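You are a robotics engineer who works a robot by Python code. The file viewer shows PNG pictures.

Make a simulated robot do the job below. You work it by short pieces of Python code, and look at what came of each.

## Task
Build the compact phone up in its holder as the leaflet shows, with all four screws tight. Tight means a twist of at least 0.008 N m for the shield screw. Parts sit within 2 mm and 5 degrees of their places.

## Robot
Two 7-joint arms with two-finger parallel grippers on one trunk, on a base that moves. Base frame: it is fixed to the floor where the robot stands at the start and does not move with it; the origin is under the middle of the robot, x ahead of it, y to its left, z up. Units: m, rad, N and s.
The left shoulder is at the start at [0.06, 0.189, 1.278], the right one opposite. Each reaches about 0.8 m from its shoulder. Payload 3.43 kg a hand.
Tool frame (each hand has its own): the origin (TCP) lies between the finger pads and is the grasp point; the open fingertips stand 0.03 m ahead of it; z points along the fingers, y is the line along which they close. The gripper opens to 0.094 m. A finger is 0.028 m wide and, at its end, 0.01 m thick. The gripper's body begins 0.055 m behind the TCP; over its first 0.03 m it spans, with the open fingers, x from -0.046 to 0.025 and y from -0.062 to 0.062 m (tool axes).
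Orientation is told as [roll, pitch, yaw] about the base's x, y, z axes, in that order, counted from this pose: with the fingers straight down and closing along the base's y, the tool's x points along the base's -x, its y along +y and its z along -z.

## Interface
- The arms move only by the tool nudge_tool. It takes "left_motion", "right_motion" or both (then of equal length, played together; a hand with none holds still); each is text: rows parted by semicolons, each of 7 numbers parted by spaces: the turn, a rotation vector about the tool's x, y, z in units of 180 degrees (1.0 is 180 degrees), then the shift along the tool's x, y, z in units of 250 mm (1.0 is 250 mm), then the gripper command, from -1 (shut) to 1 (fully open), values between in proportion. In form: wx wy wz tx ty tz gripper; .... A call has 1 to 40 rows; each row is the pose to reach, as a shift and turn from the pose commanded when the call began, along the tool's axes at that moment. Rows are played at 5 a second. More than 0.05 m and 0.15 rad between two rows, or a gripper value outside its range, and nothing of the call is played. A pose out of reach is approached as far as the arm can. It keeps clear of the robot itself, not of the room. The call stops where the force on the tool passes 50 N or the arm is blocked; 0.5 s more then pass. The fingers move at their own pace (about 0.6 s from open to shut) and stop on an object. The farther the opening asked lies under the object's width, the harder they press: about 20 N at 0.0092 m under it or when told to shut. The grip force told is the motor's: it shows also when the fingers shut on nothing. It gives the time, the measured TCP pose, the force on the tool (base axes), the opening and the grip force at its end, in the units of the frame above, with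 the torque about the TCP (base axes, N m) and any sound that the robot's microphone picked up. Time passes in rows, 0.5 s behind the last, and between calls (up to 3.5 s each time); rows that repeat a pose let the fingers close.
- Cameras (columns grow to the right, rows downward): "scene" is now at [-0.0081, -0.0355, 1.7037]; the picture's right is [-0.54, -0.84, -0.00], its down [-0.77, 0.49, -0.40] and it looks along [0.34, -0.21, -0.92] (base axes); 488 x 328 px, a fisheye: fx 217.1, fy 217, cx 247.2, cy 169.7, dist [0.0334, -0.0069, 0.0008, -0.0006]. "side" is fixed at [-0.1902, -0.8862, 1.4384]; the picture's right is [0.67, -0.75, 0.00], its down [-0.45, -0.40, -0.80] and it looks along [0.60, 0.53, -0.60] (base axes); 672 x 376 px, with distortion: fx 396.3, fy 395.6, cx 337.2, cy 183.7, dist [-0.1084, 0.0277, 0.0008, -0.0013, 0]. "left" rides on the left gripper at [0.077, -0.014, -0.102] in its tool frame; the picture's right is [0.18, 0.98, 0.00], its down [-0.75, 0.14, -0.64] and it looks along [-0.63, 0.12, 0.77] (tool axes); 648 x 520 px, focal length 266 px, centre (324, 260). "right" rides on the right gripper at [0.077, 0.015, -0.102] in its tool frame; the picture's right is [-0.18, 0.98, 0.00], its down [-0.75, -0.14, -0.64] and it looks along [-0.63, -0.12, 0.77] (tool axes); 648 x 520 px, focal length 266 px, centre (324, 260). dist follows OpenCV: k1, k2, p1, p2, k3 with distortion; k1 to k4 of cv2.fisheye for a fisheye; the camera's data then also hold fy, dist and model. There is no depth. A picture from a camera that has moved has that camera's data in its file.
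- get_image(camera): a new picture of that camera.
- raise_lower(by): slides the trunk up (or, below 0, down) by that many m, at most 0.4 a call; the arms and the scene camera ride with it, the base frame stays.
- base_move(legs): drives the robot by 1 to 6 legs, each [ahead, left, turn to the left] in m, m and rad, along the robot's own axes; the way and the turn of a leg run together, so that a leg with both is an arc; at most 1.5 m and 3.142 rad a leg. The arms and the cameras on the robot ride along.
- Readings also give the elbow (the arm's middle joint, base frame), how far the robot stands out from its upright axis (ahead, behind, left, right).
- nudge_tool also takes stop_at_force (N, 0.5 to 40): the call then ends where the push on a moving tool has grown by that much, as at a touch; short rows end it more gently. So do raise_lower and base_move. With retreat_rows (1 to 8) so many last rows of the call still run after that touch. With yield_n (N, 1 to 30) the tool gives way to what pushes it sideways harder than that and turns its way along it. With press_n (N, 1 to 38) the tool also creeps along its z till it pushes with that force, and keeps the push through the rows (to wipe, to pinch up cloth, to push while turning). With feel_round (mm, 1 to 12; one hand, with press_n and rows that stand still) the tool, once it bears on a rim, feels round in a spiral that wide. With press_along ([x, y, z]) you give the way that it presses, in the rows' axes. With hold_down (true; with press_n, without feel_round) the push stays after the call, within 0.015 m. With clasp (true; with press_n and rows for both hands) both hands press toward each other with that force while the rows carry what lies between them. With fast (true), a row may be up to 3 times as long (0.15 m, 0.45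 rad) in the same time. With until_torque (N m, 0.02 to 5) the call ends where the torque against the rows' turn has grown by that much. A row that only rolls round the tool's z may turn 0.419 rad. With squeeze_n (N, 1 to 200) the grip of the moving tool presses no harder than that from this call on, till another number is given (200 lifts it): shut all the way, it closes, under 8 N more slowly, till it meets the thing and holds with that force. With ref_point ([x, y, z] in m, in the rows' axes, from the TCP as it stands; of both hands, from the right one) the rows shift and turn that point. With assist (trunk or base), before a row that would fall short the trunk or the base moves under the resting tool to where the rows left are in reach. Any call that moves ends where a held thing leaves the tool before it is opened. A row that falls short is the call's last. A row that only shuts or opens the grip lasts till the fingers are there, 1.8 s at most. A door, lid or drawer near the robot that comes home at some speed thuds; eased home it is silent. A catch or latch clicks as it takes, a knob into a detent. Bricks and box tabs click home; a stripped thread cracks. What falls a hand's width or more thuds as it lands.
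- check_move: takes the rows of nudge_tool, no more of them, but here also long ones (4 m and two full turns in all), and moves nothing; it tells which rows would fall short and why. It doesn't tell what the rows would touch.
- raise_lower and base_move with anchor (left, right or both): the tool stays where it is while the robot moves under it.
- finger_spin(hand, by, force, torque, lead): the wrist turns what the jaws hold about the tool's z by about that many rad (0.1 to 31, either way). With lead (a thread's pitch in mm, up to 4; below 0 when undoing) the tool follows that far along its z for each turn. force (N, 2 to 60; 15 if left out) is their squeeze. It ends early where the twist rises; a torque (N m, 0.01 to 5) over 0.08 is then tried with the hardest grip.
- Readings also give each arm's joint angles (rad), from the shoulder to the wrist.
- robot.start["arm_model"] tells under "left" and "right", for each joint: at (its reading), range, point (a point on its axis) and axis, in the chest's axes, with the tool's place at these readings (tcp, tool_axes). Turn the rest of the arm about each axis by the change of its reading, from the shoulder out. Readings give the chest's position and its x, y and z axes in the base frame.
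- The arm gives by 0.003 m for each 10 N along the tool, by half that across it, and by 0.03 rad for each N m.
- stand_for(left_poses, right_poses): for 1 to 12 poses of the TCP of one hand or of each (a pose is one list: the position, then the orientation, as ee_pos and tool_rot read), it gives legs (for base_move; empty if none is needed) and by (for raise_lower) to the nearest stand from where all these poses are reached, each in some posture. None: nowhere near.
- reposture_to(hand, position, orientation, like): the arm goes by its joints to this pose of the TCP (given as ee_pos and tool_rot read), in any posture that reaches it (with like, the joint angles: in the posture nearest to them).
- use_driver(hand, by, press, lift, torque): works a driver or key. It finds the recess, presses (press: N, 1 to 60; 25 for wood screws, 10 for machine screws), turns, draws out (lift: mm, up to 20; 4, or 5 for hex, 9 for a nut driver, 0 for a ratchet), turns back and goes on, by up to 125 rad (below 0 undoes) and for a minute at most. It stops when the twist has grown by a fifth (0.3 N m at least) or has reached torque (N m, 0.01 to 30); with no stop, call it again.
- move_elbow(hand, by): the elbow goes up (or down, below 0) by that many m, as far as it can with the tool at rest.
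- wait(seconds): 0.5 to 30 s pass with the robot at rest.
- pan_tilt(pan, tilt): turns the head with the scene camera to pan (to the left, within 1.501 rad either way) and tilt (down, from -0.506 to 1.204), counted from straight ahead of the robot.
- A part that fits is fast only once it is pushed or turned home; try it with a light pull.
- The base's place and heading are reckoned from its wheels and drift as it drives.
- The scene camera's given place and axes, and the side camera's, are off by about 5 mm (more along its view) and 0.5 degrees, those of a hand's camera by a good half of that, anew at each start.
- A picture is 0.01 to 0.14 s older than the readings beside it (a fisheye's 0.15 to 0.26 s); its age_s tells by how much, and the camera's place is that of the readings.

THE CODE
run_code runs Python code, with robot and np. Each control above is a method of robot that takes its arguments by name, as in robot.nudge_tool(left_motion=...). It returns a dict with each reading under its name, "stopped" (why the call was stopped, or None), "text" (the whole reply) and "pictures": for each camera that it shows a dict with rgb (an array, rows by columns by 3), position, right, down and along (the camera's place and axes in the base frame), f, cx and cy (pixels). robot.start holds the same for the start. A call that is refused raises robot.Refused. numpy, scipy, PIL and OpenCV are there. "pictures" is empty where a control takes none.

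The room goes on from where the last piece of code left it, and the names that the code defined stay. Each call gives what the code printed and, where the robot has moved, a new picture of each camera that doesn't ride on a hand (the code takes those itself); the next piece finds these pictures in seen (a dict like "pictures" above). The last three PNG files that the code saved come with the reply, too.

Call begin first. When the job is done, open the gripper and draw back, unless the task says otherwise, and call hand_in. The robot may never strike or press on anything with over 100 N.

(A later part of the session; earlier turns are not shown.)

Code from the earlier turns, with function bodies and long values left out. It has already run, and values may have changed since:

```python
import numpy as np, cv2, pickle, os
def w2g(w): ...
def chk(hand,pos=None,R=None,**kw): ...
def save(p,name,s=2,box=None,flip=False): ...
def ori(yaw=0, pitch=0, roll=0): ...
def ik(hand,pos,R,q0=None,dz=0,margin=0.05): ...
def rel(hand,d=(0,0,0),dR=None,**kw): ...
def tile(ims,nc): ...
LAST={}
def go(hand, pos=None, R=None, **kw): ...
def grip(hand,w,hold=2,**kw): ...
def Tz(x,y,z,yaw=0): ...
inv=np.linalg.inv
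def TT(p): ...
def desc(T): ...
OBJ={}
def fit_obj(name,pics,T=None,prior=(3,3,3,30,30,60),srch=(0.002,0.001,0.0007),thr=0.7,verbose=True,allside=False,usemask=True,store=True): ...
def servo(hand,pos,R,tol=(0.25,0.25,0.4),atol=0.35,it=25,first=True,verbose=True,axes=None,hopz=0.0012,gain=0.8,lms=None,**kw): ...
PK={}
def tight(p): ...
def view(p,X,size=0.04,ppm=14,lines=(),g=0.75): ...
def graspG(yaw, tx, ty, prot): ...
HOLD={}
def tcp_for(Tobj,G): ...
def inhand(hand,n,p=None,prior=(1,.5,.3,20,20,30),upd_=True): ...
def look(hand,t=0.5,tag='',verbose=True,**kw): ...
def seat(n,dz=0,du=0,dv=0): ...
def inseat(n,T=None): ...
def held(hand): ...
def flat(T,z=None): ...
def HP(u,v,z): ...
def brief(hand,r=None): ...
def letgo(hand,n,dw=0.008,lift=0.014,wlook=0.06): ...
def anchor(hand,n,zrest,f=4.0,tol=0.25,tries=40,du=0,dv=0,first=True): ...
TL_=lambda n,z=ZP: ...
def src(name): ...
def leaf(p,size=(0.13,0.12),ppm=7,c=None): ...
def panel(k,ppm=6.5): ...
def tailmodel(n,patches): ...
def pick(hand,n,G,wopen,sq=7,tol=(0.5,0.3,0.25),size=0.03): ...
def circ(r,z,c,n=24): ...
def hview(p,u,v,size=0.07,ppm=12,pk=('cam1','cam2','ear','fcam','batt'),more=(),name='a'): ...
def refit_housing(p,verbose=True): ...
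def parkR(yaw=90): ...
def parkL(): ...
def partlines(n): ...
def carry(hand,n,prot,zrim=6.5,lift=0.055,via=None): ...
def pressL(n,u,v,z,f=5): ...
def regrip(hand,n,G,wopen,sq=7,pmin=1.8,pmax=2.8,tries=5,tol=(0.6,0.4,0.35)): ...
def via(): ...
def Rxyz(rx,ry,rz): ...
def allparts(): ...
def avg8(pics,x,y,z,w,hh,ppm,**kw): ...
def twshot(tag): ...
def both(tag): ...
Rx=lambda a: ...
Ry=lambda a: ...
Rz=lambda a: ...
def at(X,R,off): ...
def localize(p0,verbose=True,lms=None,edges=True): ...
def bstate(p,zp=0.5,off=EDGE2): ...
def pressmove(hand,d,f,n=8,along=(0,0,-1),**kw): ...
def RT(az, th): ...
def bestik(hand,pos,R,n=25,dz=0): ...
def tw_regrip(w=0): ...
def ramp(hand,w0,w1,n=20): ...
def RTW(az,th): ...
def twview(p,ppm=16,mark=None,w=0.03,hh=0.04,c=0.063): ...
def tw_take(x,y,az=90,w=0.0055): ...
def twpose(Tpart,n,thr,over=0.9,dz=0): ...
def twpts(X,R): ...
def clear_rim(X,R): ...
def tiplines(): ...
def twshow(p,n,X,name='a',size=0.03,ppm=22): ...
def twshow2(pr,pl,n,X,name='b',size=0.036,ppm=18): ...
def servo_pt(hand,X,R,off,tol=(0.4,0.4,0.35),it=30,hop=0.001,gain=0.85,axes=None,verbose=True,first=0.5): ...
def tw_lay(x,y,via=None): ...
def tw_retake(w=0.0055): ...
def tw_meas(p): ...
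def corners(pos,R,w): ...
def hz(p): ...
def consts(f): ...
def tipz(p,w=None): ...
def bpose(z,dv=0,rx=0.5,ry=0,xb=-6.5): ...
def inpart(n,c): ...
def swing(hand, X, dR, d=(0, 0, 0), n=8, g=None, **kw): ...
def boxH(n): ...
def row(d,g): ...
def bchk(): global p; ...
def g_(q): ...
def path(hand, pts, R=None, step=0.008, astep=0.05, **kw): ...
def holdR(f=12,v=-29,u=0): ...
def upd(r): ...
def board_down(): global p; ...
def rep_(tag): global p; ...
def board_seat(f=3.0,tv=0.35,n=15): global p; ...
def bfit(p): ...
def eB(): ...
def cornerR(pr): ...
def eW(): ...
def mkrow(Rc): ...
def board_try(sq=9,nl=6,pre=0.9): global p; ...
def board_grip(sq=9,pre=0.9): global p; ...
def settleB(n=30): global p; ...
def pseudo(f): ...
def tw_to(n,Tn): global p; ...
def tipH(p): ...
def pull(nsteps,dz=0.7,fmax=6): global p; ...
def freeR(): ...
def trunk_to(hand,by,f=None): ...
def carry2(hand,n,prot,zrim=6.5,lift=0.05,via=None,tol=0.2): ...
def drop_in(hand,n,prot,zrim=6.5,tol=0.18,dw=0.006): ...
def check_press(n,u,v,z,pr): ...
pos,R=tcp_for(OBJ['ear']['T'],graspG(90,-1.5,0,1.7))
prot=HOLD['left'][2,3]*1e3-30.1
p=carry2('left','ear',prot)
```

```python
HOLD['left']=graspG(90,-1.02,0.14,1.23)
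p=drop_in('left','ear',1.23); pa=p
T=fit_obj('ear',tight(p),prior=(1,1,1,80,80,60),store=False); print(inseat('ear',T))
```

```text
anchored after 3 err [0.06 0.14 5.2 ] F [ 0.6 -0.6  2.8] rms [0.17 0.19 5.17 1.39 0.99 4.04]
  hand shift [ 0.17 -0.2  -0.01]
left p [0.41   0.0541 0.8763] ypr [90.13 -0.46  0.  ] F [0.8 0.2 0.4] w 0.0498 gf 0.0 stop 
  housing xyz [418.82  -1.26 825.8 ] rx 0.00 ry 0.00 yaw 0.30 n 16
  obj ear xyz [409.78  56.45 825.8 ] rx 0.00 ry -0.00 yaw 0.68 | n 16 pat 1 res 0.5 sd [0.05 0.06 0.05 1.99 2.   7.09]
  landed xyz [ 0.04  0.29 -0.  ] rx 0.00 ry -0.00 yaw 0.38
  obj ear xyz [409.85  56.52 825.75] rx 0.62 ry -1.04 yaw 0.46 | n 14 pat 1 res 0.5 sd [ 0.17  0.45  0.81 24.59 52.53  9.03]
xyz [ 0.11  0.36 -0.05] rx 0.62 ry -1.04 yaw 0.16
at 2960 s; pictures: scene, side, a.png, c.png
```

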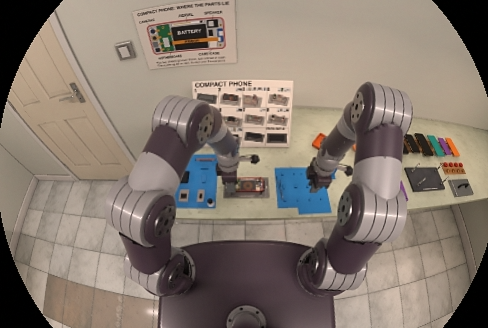

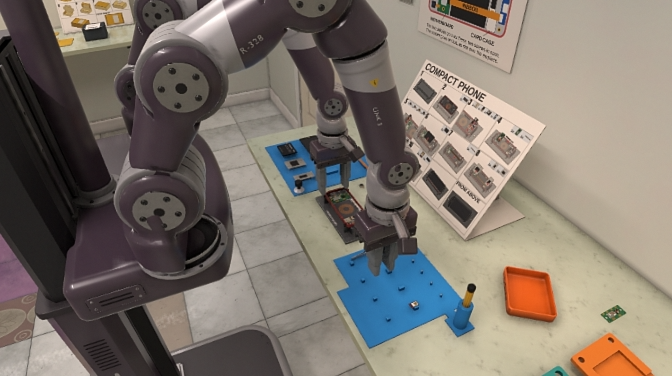

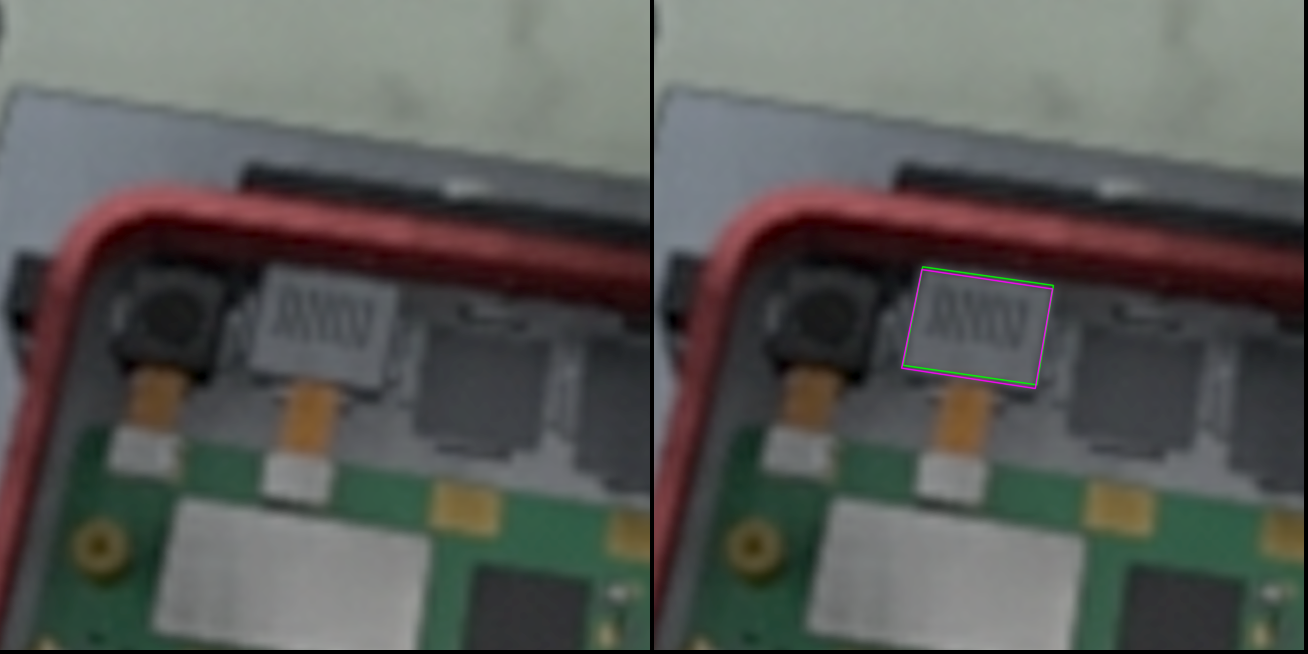

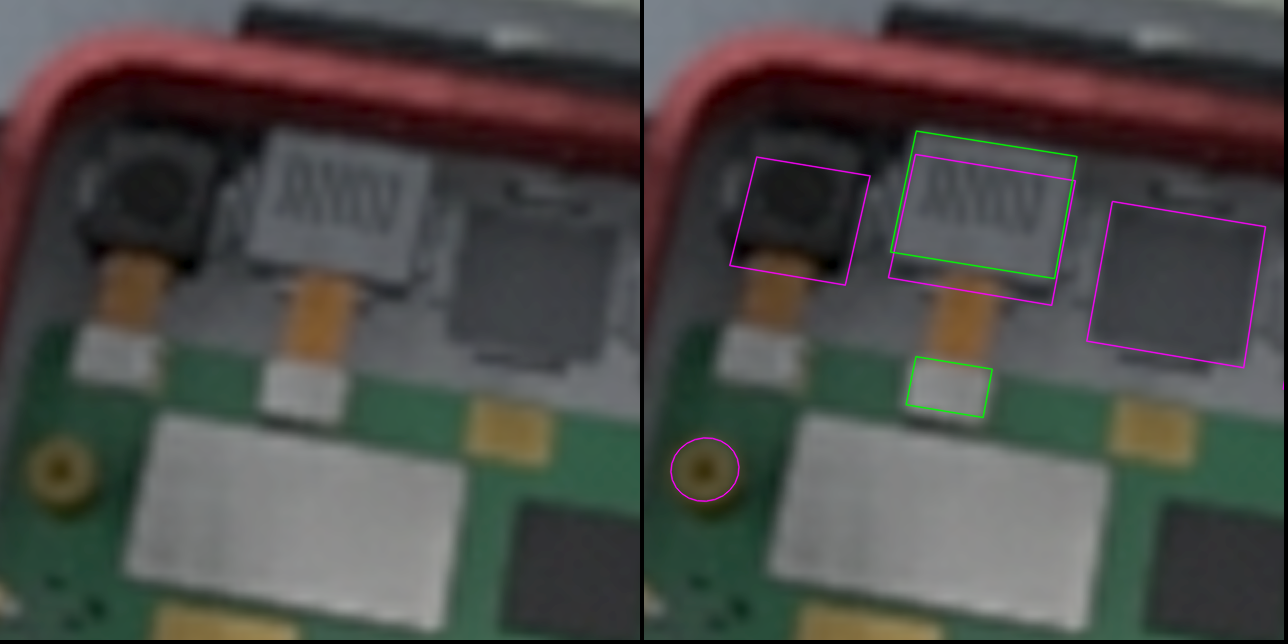

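```python
s=check_press('ear',0.5,51.6,2.95,pa)
assert s
p=LAST['left']; fit_obj('board',tight(p),prior=(1,1,.3,20,20,20)); print(inseat('board'))
E2=OBJ['cam2']['E']; OBJ['cam2']['E0']=list(E2)
OBJ['cam2']['E']=[(e[0],e[1],e[2],(-1,0,1)) if i<6 else e for i,e in enumerate(E2) if i not in(10,11)]
go('left',(0.50,0.05,0.90),ori(45),quiet=True)
go('left',(0.544,0.042,0.86),ori(90),grip=w2g(0.03),quiet=True); p=look('left',verbose=False)
T=fit_obj('cam2',tight(p),Tz(0.5450,0.0425,0.8,2),prior=(2,2,.02,1,1,100),srch=(0.003,0.0015,0.0007)); OBJ['cam2']['T']=flat(T,0.8)
save(tile([view(p,T[:3,3],0.035,16),view(p,T[:3,3],0.035,16,[(OBJ['cam2']['T'],partlines('cam2'),(0,255,0))])],2),'c',1)
```

```text
!! cmd off by [ 0.001   0.0045 -0.0044]
  !! cmd off by [ 0.001   0.0045 -0.0044]
  obj ear xyz [409.75  56.23 826.17] rx 0.16 ry 1.23 yaw 0.77 | n 32 pat 2 res 0.7 sd [ 0.09  0.05  0.12 14.81 31.57  6.18]
  two views xyz [-0.08  0.14  0.37] rx 0.16 ry 1.23 yaw 0.47
  >> heard: snap
left p [0.4206 0.0498 0.8593] ypr [-0.17 -0.06  0.29] F [ 0.5 -1.7  1.8] w 0.0 gf 0.0 stop stopped in row 13 (left hand): the force on the tool changed
  touch: snap True tip [ 1.59 51.12  2.96]
  press: snap False F [ 0.3 -0.6  4.8] tip [ 1.58 51.2   2.9 ]
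SNAP True
left p [0.4193 0.0505 0.8721] ypr [ 0.34 -0.06  0.4 ] F [ 0.4 -0.4 -0.1] w 0.0597 gf 0.0 stop 
  loc left 1941 n 113 med 0.12 d [-0.49  0.22  0.6  -0.81  0.46  1.6 ] sd [0.03 0.03 0.02] tcp [419.99  49.83 873.12] [ 0.36 -0.15  0.24]
  housing xyz [418.87  -1.12 825.8 ] rx 0.00 ry 0.00 yaw 0.28 n 28
  obj ear xyz [409.85  56.42 825.8 ] rx 0.00 ry 0.00 yaw 0.06 | n 16 pat 1 res 0.7 sd [0.06 0.05 0.02 1.   1.   7.74]
xyz [0.04 0.11 0.  ] rx 0.00 ry 0.00 yaw -0.22
  obj board xyz [418.61  35.53 826.16] rx 1.10 ry 0.73 yaw 0.24 | n 35 pat 2 res 0.7 sd [0.13 0.03 0.25 8.7  5.98 2.02]
xyz [0.02 0.19 0.36] rx 1.10 ry 0.73 yaw -0.04
  obj cam2 xyz [545.32  42.35 800.  ] rx -0.00 ry 0.00 yaw -1.04 | n 14 pat 1 res 0.9 sd [ 0.05  0.06  0.02  1.    1.   13.27]
at 2988 s; pictures: scene, side, b.png, c.png
```

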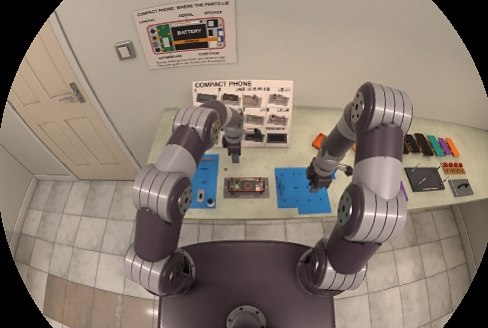

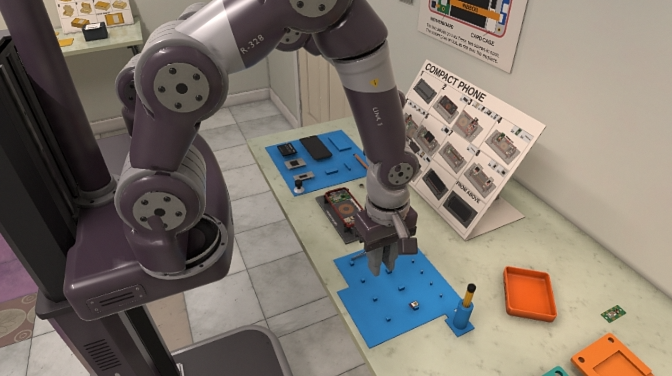

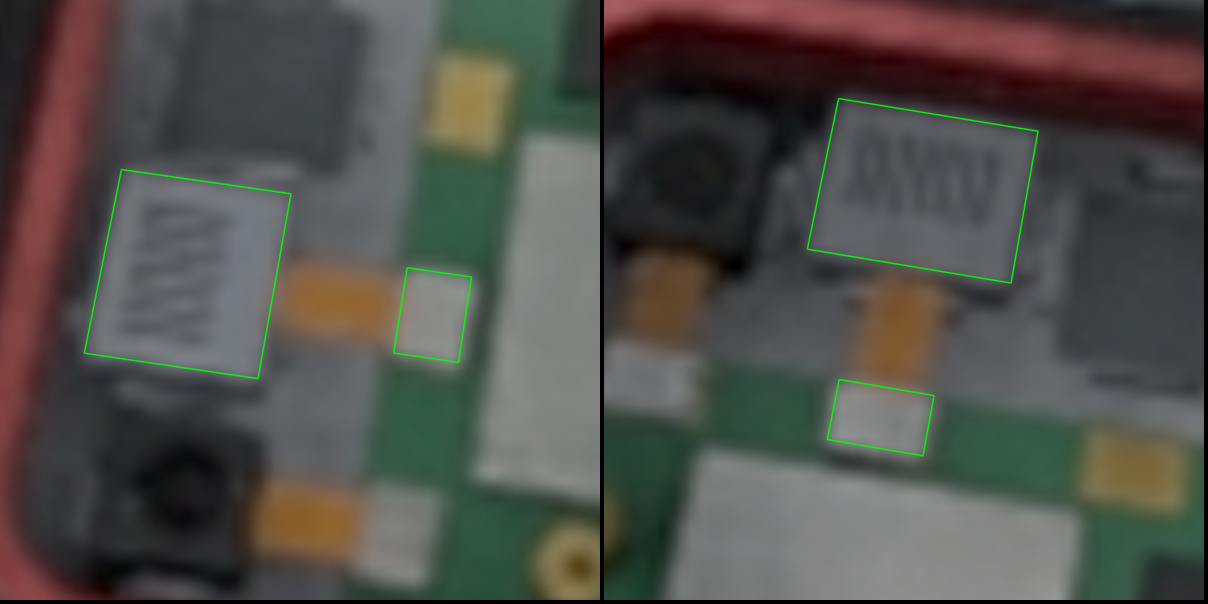

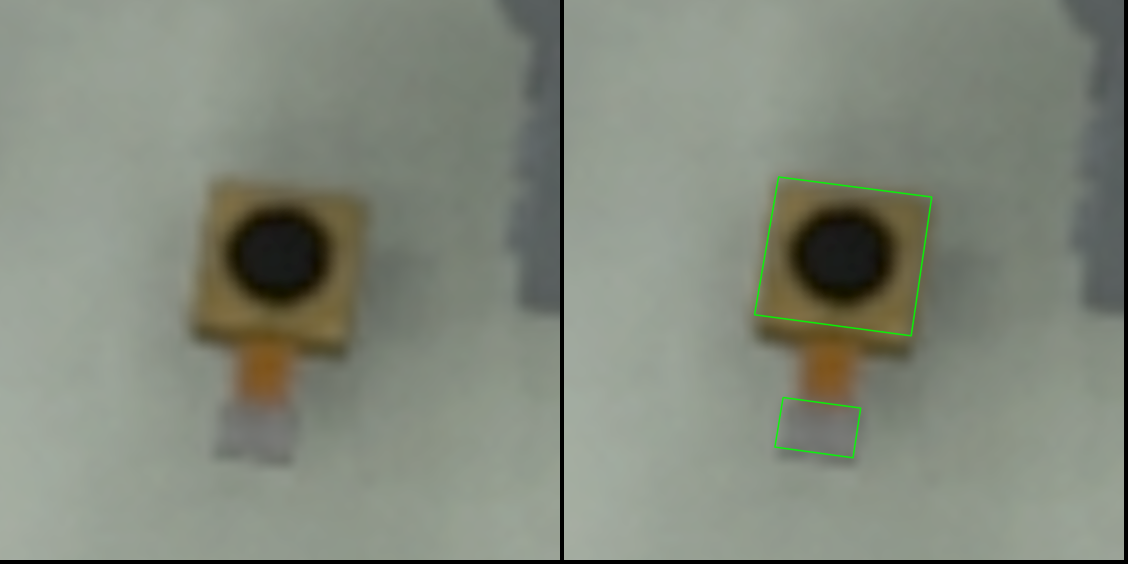

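```python
look('right',verbose=False)
p=pick('left','cam2',graspG(90,-2.5,0,2.2),0.018)
prot=HOLD['left'][2,3]*1e3-30.1; print(desc(HOLD['left']))
assert 1.4<prot<2.6
HOLD['left']=graspG(90,HOLD['left'][0,3]*1e3,0.14,prot)
p=carry2('left','cam2',prot)
hview(p,3,50,0.045,14,more=[(held('left'),partlines('cam2'),(0,255,0))],name='c')
```

```text
servo left it 1 ok err mm [ 0.17 -0.28  0.78] deg [0.38 0.04 0.04] sd [0.04 0.04 0.08] id 1945 F [-0.2  0.1 -0.1]
  obj cam2 xyz [545.29  42.41 800.  ] rx -0.01 ry -0.00 yaw -0.92 | n 14 pat 1 res 0.8 sd [0.05 0.06 0.05 1.99 2.   9.59]
  servo left it 22 ok err mm [-0.16  0.01  0.1 ] deg [-0.12  0.22 -0.11] sd [0.04 0.03 0.09] id 1968 F [ 0.1 -0.6 -0.2]
left p [0.5443 0.0399 0.8318] ypr [89.09 -0.4   0.46] F [-0.8 -0.1  0. ] w 0.0097 gf 7.2 stop 
  obj cam2 xyz [544.73  42.62 800.  ] rx 0.00 ry -0.00 yaw -0.84 | n 6 pat 0 res 1.6 sd [ 0.24  0.09  0.05  3.    3.   34.13]
  in hand xyz [-2.48  0.05 31.75] rx -179.55 ry 0.49 yaw -90.18
  protrusion 1.65
xyz [-2.48  0.05 31.75] rx -179.55 ry 0.00 yaw -90.00
  obj cam2 xyz [545.19  43.46 808.73] rx -0.48 ry 0.49 yaw -0.97 | n 6 pat 0 res 1.5 sd [0.1  0.08 0.05 2.99 3.   9.86]
  in hand xyz [-2.42  0.12 31.75] rx -180.00 ry 0.00 yaw -90.00 w 0.0097
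  servo left it 4 ok err mm [ 0.39 -0.18 -0.17] deg [ 0.04 -0.24  0.25] sd [0.04 0.04 0.03] id 1975 F [-0.3 -0.3 -0.2]
  housing xyz [418.8   -1.02 825.8 ] rx 0.00 ry 0.00 yaw 0.31 n 16
  obj cam2 xyz [423.05  54.69 835.63] rx 0.04 ry -0.24 yaw 0.55 | n 2 pat 0 res 0.2 sd [1.   0.09 0.05 2.99 3.   9.96]
  in hand xyz [-2.47  0.14 31.75] rx -180.00 ry 0.00 yaw -90.01 w 0.0097
at 3022 s; pictures: scene, side, c.png
```

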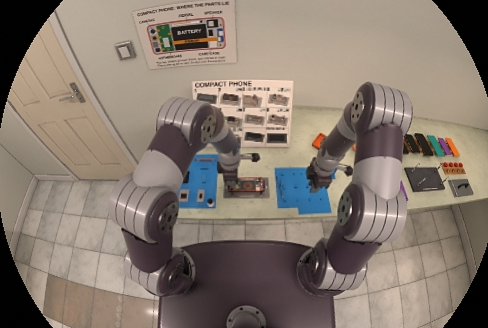

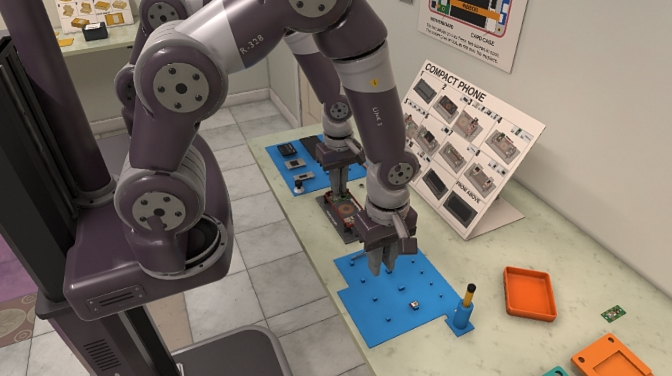

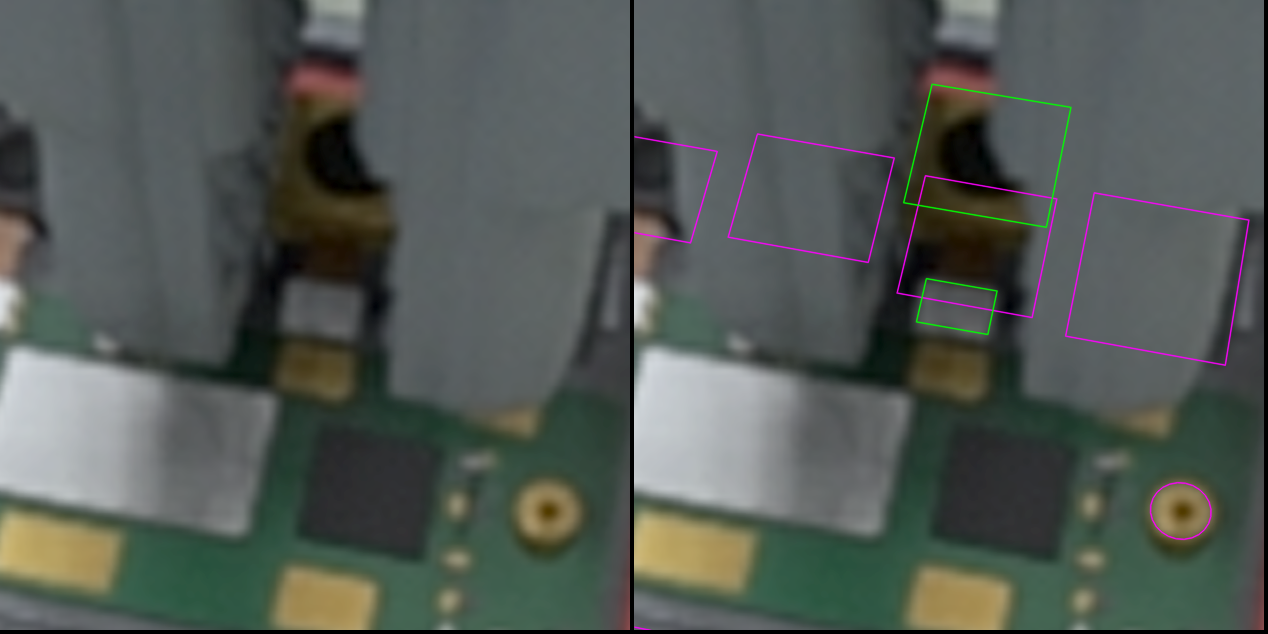

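```python
HOLD['left']=graspG(90,-2.45,0.13,1.65)
p=drop_in('left','cam2',1.65); pa=p
s=check_press('cam2',4,51.4,3.9,pa)
```

```text
anchored after 16 err [0.02 0.11 4.73] F [1.  0.5 2.6] rms [0.34 0.33 4.73 1.38 0.95 3.76]
  hand shift [-0.42 -0.33  0.02]
left p [0.4215 0.0518 0.8759] ypr [90.07  0.34 -0.11] F [0.8 0.1 0.2] w 0.0504 gf 0.0 stop 
  housing xyz [418.96  -1.23 825.8 ] rx 0.00 ry 0.00 yaw -0.09 n 16
  obj cam2 xyz [422.87  54.91 825.81] rx 0.01 ry 0.00 yaw 2.04 | n 14 pat 1 res 0.7 sd [ 0.06  0.07  0.05  2.    2.   11.23]
  landed xyz [-0.11  0.2   0.01] rx 0.01 ry 0.00 yaw 2.13
  obj cam2 xyz [422.95  54.82 826.32] rx 1.95 ry -2.27 yaw 2.17 | n 30 pat 2 res 0.9 sd [ 0.12  0.07  0.12 19.16 33.28 11.5 ]
  two views xyz [-0.11  0.23  0.52] rx 1.95 ry -2.27 yaw 2.31
  >> heard: snap
left p [0.4238 0.0489 0.8609] ypr [-0.    0.11  0.06] F [-0.1 -0.6  0.7] w 0.0 gf 15.6 stop stopped in row 11 (left hand): the force on the tool changed
  touch: snap True tip [ 4.28 50.67  4.14]
  press: snap False F [-1.  -0.8  4.7] tip [ 4.74 50.89  4.05]
SNAP True
left p [0.4236 0.0496 0.8745] ypr [ 0.06 -0.11  0.06] F [ 0.7 -0.8  0.3] w 0.0598 gf 0.1 stop 
  loc left 2004 n 112 med 0.07 d [-0.69  0.58 -0.79 -1.46 -0.53 -0.06] sd [0.03 0.03 0.02] tcp [423.52  49.72 873.95] [ 0.05 -0.1  -0.07]
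  housing xyz [419.02  -1.53 825.8 ] rx 0.00 ry 0.00 yaw -0.14 n 28
  obj cam2 xyz [423.38  54.66 825.8 ] rx -0.00 ry -0.00 yaw 0.95 | n 14 pat 1 res 0.5 sd [ 0.07  0.05  0.02  1.    1.   12.33]
xyz [0.29 0.25 0.  ] rx -0.00 ry -0.00 yaw 1.09
at 3064 s; pictures: scene, side, a.png, c.png, b.png
```

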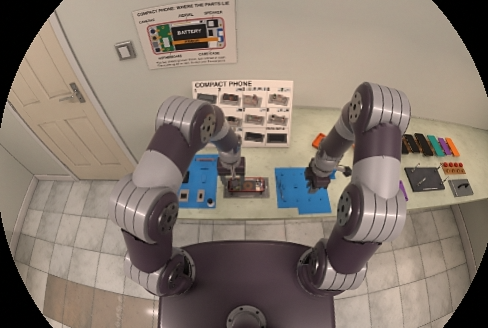

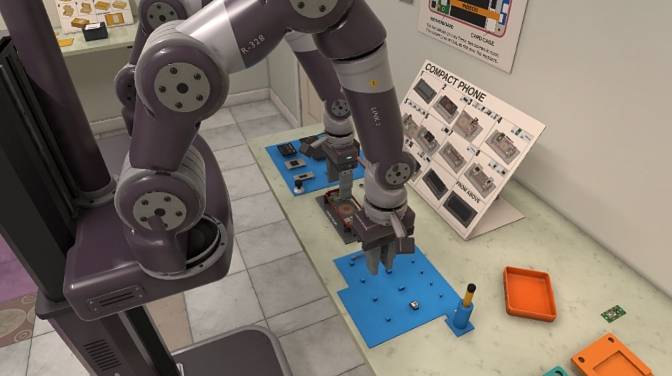

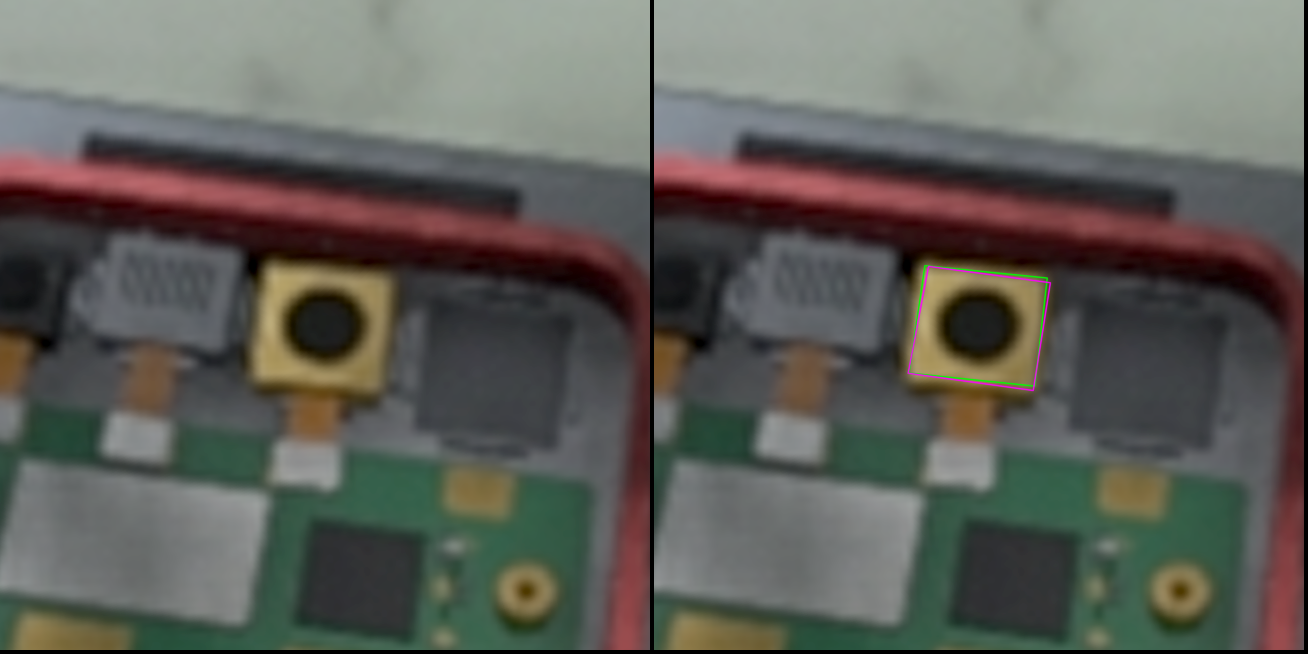

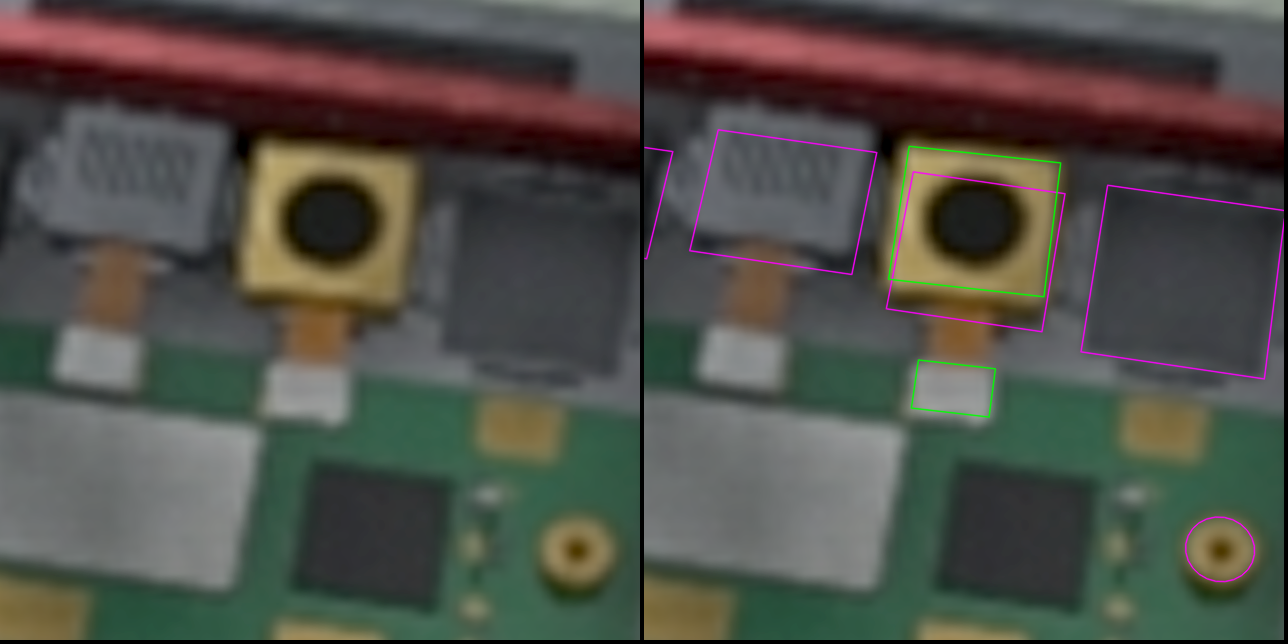

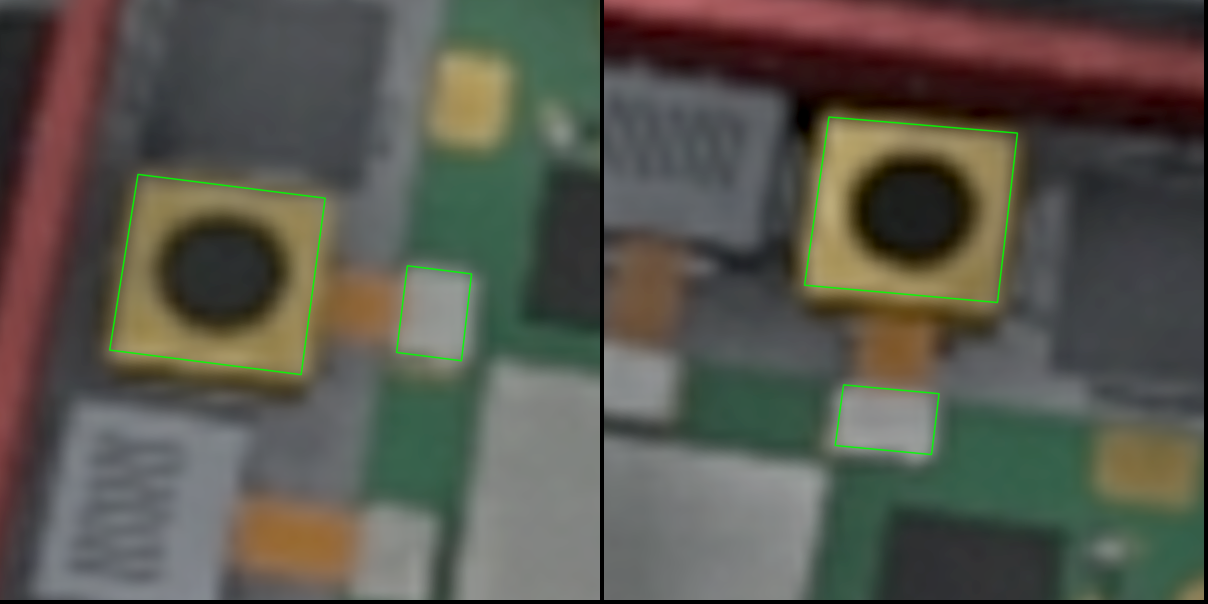

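```python
go('left',(0.47,0.07,0.90),ori(45),quiet=True)
go('left',(0.506,0.084,0.865),ori(90),grip=w2g(0.03),quiet=True); p=look('left',verbose=False)
T=fit_obj('cam1',tight(p),OBJ['cam1']['T'] if abs(OBJ['cam1']['T'][2,3]-0.8)<1e-3 else Tz(0.50634,0.0863,0.8,1.1),prior=(1,1,.02,1,1,30)); OBJ['cam1']['T']=flat(T,0.8)
p=pick('left','cam1',graspG(90,-2.5,0,2.8),0.020)
prot=HOLD['left'][2,3]*1e3-30.1; print(desc(HOLD['left']))
assert 1.6<prot<3.1
HOLD['left']=graspG(90,HOLD['left'][0,3]*1e3,0.13,prot)
p=carry2('left','cam1',prot)
hview(p,14,50,0.045,14,more=[(held('left'),partlines('cam1'),(0,255,0))],name='c')
```

```text
obj cam1 xyz [506.4   86.46 800.  ] rx 0.00 ry -0.00 yaw 1.30 | n 14 pat 1 res 1.8 sd [ 0.06  0.08  0.02  1.    1.   11.57]
  servo left it 1 ok err mm [-0.13 -0.56  0.71] deg [ 0.04 -0.24 -0.18] sd [0.03 0.03 0.04] id 2007 F [-0.3 -0.1  0.2]
  obj cam1 xyz [506.45  86.15 799.99] rx -0.01 ry -0.00 yaw 1.56 | n 16 pat 1 res 1.5 sd [0.06 0.07 0.05 2.   2.   7.47]
  servo left it 11 ok err mm [-0.31  0.44 -0.21] deg [ 0.1  -0.23  0.08] sd [0.03 0.03 0.04] id 2019 F [-0.4 -0.2 -0.7]
left p [0.5063 0.0847 0.8327] ypr [91.67 -0.17  0.  ] F [-0.7  0.6 -0.6] w 0.0106 gf 9.3 stop 
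  obj cam1 xyz [505.48  86.35 800.  ] rx 0.00 ry -0.00 yaw 1.20 | n 8 pat 0 res 0.9 sd [ 0.23  0.09  0.05  3.    3.   23.91]
  in hand xyz [-1.84  0.27 32.47] rx -179.89 ry -0.03 yaw -89.59
  protrusion 2.37
xyz [-1.84  0.27 32.47] rx -179.89 ry -0.00 yaw -90.00
  obj cam1 xyz [506.33  85.5  807.43] rx -0.12 ry -0.06 yaw 1.71 | n 9 pat 0 res 1.3 sd [0.1  0.08 0.05 2.98 3.   9.38]
  in hand xyz [-1.77  0.27 32.48] rx 179.98 ry 0.01 yaw -90.10 w 0.0106
  servo left it 3 ok err mm [-0.06  0.07  0.29] deg [0.14 0.03 0.23] sd [0.04 0.04 0.03] id 2025 F [ 0.3 -0.9  0.1]
  housing xyz [418.95  -1.4  825.8 ] rx 0.00 ry 0.00 yaw -0.17 n 15
  obj cam1 xyz [436.24  54.57 836.09] rx 0.13 ry 0.03 yaw 0.08 | n 5 pat 0 res 0.1 sd [0.15 0.07 0.05 2.98 3.   9.77]
  in hand xyz [-1.85  0.16 32.47] rx 180.00 ry -0.00 yaw -90.00 w 0.0106
at 3092 s; pictures: scene, side, c.png
```

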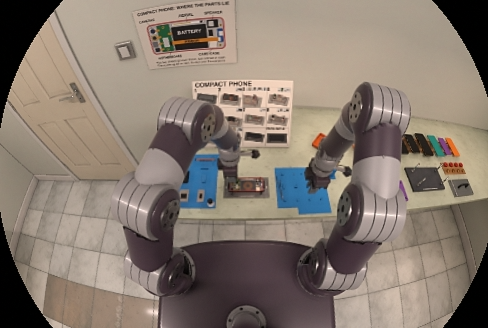

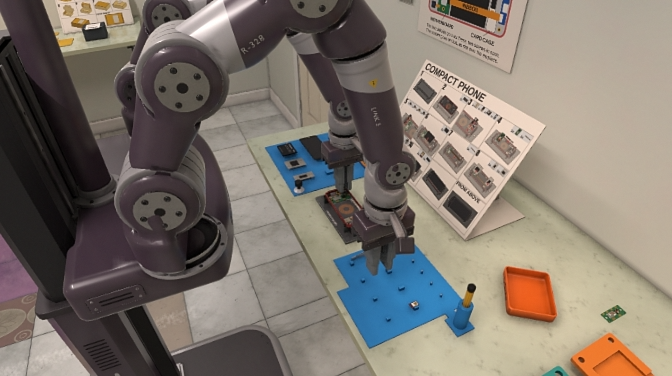

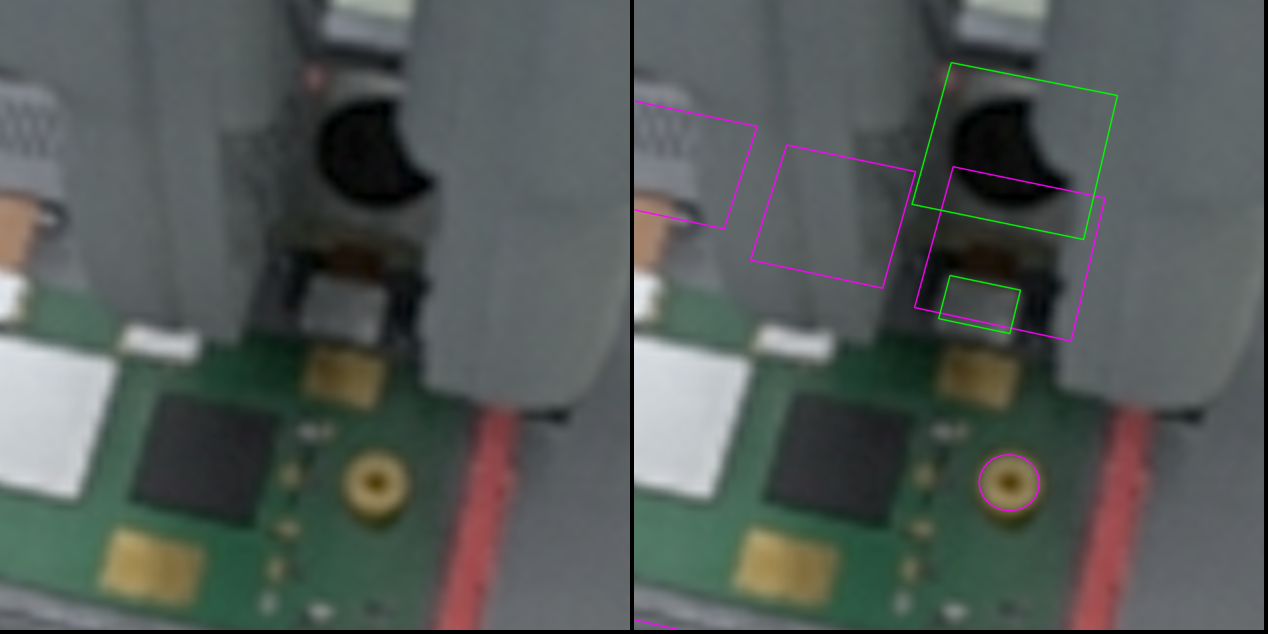

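```python
HOLD['left']=graspG(90,-1.88,0.17,2.37)
p=drop_in('left','cam1',2.37); pa=p
s=check_press('cam1',9,51.3,4.6,pa)
```

```text
anchored after 19 err [0.07 0.08 4.05] F [-0.2  1.3  2.6] rms [0.18 0.4  4.1  0.87 1.28 3.55]
  hand shift [-0.44 -0.36  0.07]
left p [0.4369 0.0532 0.8764] ypr [89.73  0.06  0.23] F [0.5 0.6 0.6] w 0.0501 gf 0.1 stop 
  housing xyz [419.    -1.46 825.8 ] rx 0.00 ry 0.00 yaw -0.03 n 16
  obj cam1 xyz [435.96  54.66 825.8 ] rx 0.01 ry 0.00 yaw 1.20 | n 16 pat 1 res 0.4 sd [0.06 0.07 0.05 1.99 2.   8.24]
  landed xyz [-0.25  0.14  0.  ] rx 0.01 ry 0.00 yaw 1.23
  obj cam1 xyz [435.88  54.49 826.13] rx 0.36 ry 1.49 yaw 1.67 | n 32 pat 2 res 0.7 sd [ 0.11  0.06  0.11 15.74 26.6   8.67]
  two views xyz [-0.5   0.09  0.33] rx 0.36 ry 1.49 yaw 1.71
  >> heard: snap
left p [0.4291 0.0502 0.8612] ypr [-0.06 -0.11 -0.06] F [0.6 0.5 2.7] w 0.0005 gf 0.5 stop stopped in row 13 (left hand): the force on the tool changed
  touch: snap True tip [ 9.86 50.96  4.17]
  press: snap False F [-0.2 -0.4  4.6] tip [ 9.86 51.01  4.11]
SNAP True
left p [0.4291 0.0515 0.875 ] ypr [-0.06 -0.23 -0.06] F [-0.1 -0.1  0.2] w 0.0601 gf 0.1 stop 
  loc left 2054 n 116 med 0.08 d [ 0.25  0.52  0.48 -0.9   0.33  1.08] sd [0.03 0.03 0.02] tcp [429.    50.74 874.18] [-0.03 -0.25 -0.04]
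  housing xyz [419.16  -1.57 825.8 ] rx 0.00 ry 0.00 yaw -0.02 n 28
  obj cam1 xyz [436.37  54.56 825.8 ] rx -0.00 ry 0.00 yaw 1.31 | n 16 pat 1 res 1.3 sd [ 0.07  0.06  0.02  1.    1.   10.21]
xyz [0.01 0.16 0.  ] rx -0.00 ry 0.00 yaw 1.33
at 3134 s; pictures: scene, side, a.png, c.png, b.png
```

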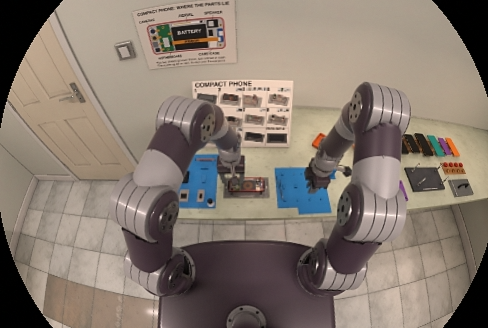

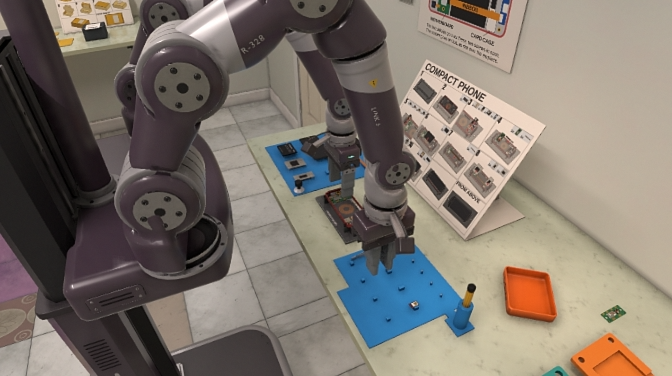

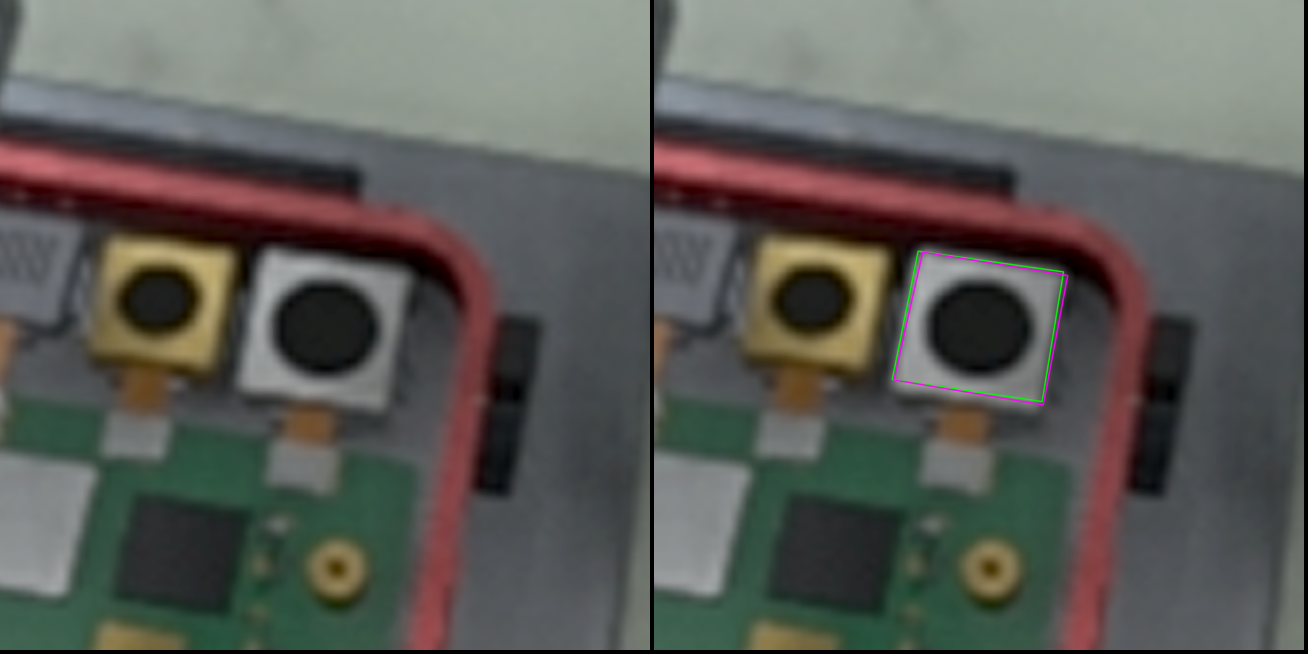

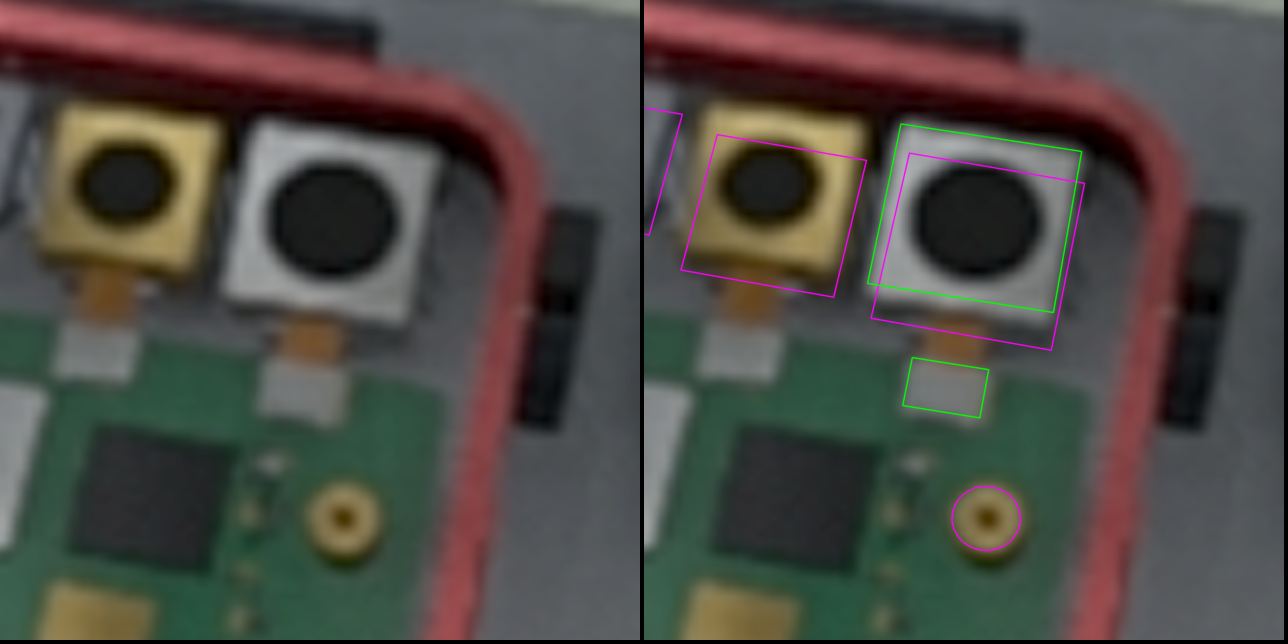

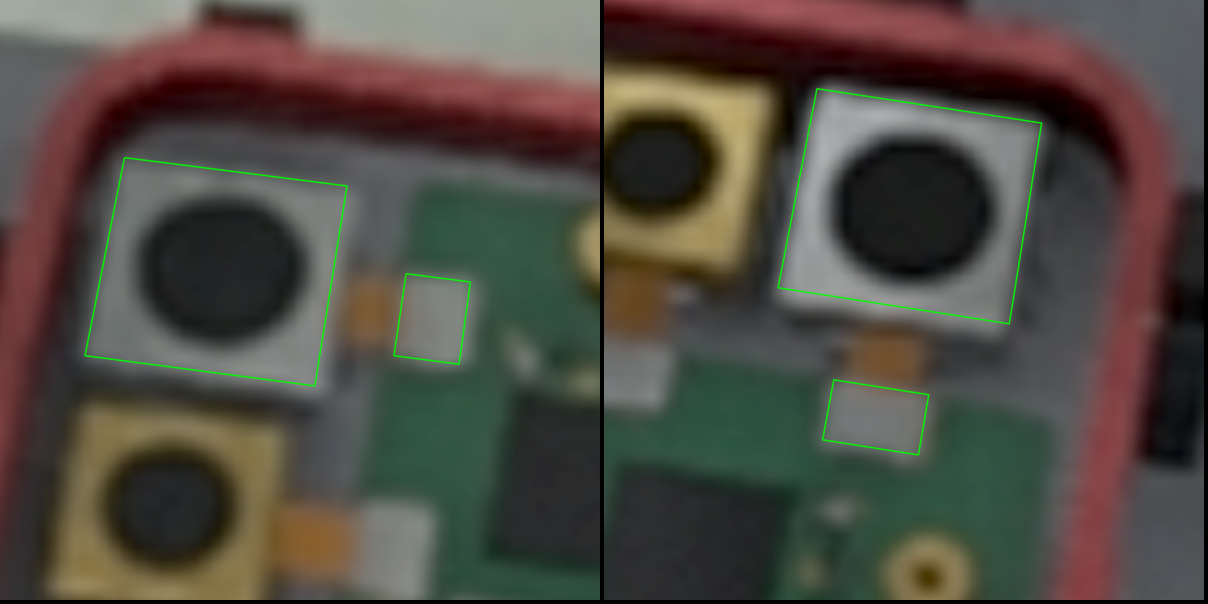

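```python
go('left',(0.40,0.22,0.90),ori(0),grip=w2g(0.068),quiet=True); look('left',verbose=False)
OBJ['batt']['T']=Tz(0.38157,0.32563,0.811)
p=pick('left','batt',graspG(0,-6.6,0,1.6),0.068,sq=5)
prot=HOLD['left'][2,3]*1e3-30.1; print(desc(HOLD['left']))
assert 0.9<prot<2.0
rel('left',[0,0,0.006],step=0.0015,quiet=True); p=inhand('left','batt',upd_=False); G1=inv(TT(p))@OBJ['batt']['T']
rel('left',[0,0,0.045],step=0.01,quiet=True)
pos,R=tcp_for(seat('batt',10),HOLD['left'])
path('left',[pos+[0,0.10,0.02],pos+[0,0,0.015]],R,step=0.012)
p=servo('left',pos,R,tol=(0.5,0.5,0.7),atol=0.25)
refit_housing(p); inhand('left','batt',p,upd_=False)
hview(p,-3,-6,0.1,6.5,more=[(held('left'),partlines('batt'),(0,255,0))],pk=('batt',),name='c')
```

```text
servo left it 3 ok err mm [ 0.11 -0.49 -0.12] deg [-0.02 -0.13  0.03] sd [0.03 0.04 0.03] id 2059 F [ 0.3 -0.3  0.4]
  obj batt xyz [381.55 325.59 811.  ] rx 0.01 ry 0.02 yaw 0.04 | n 23 pat 8 res 0.6 sd [0.05 0.03 0.05 1.87 1.82 1.81]
  servo left it 12 ok err mm [-0.06 -0.07 -0.12] deg [-0.03 -0.11 -0.03] sd [0.03 0.03 0.03] id 2072 F [ 0.4 -0.5  0. ]
left p [0.3757 0.3271 0.842 ] ypr [-0.   -0.   -0.11] F [0.4 1.3 2.6] w 0.0585 gf 5.1 stop 
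  obj batt xyz [381.68 325.72 811.  ] rx 0.13 ry 0.09 yaw -0.19 | n 20 pat 8 res 0.5 sd [0.05 0.03 0.05 2.53 2.42 1.9 ]
  in hand xyz [-6.07  0.01 31.12] rx -179.89 ry 0.02 yaw -179.82
  protrusion 1.02
xyz [-6.07  0.01 31.12] rx -180.00 ry 0.02 yaw -180.00
  obj batt xyz [381.29 324.69 815.72] rx 0.53 ry 0.53 yaw -0.08 | n 20 pat 8 res 0.4 sd [0.14 0.04 0.21 4.5  4.71 2.12]
  in hand xyz [-5.97 -0.   30.96] rx -179.44 ry -0.48 yaw -179.93 w 0.0585
left p [ 0.4092 -0.0088  0.8826] ypr [ 0.06 -0.    0.  ] F [ 0.5 -0.2 -0.1] w 0.0585 gf 4.8 stop 
  servo left it 4 ok err mm [-0.38  0.05 -0.59] deg [-0.02 -0.09 -0.03] sd [0.03 0.03 0.03] id 2079 F [ 1.1 -0.4 -0.9]
  housing xyz [419.08  -1.53 825.8 ] rx 0.00 ry 0.00 yaw 0.00 n 8
  obj batt xyz [415.16  -8.08 835.45] rx 0.50 ry -0.10 yaw -0.12 | n 20 pat 8 res 0.4 sd [0.14 0.04 0.21 4.62 4.64 2.17]
  in hand xyz [-5.99 -0.   30.89] rx -179.48 ry 0.04 yaw -179.94 w 0.0585
at 3171 s; pictures: scene, side, c.png
```

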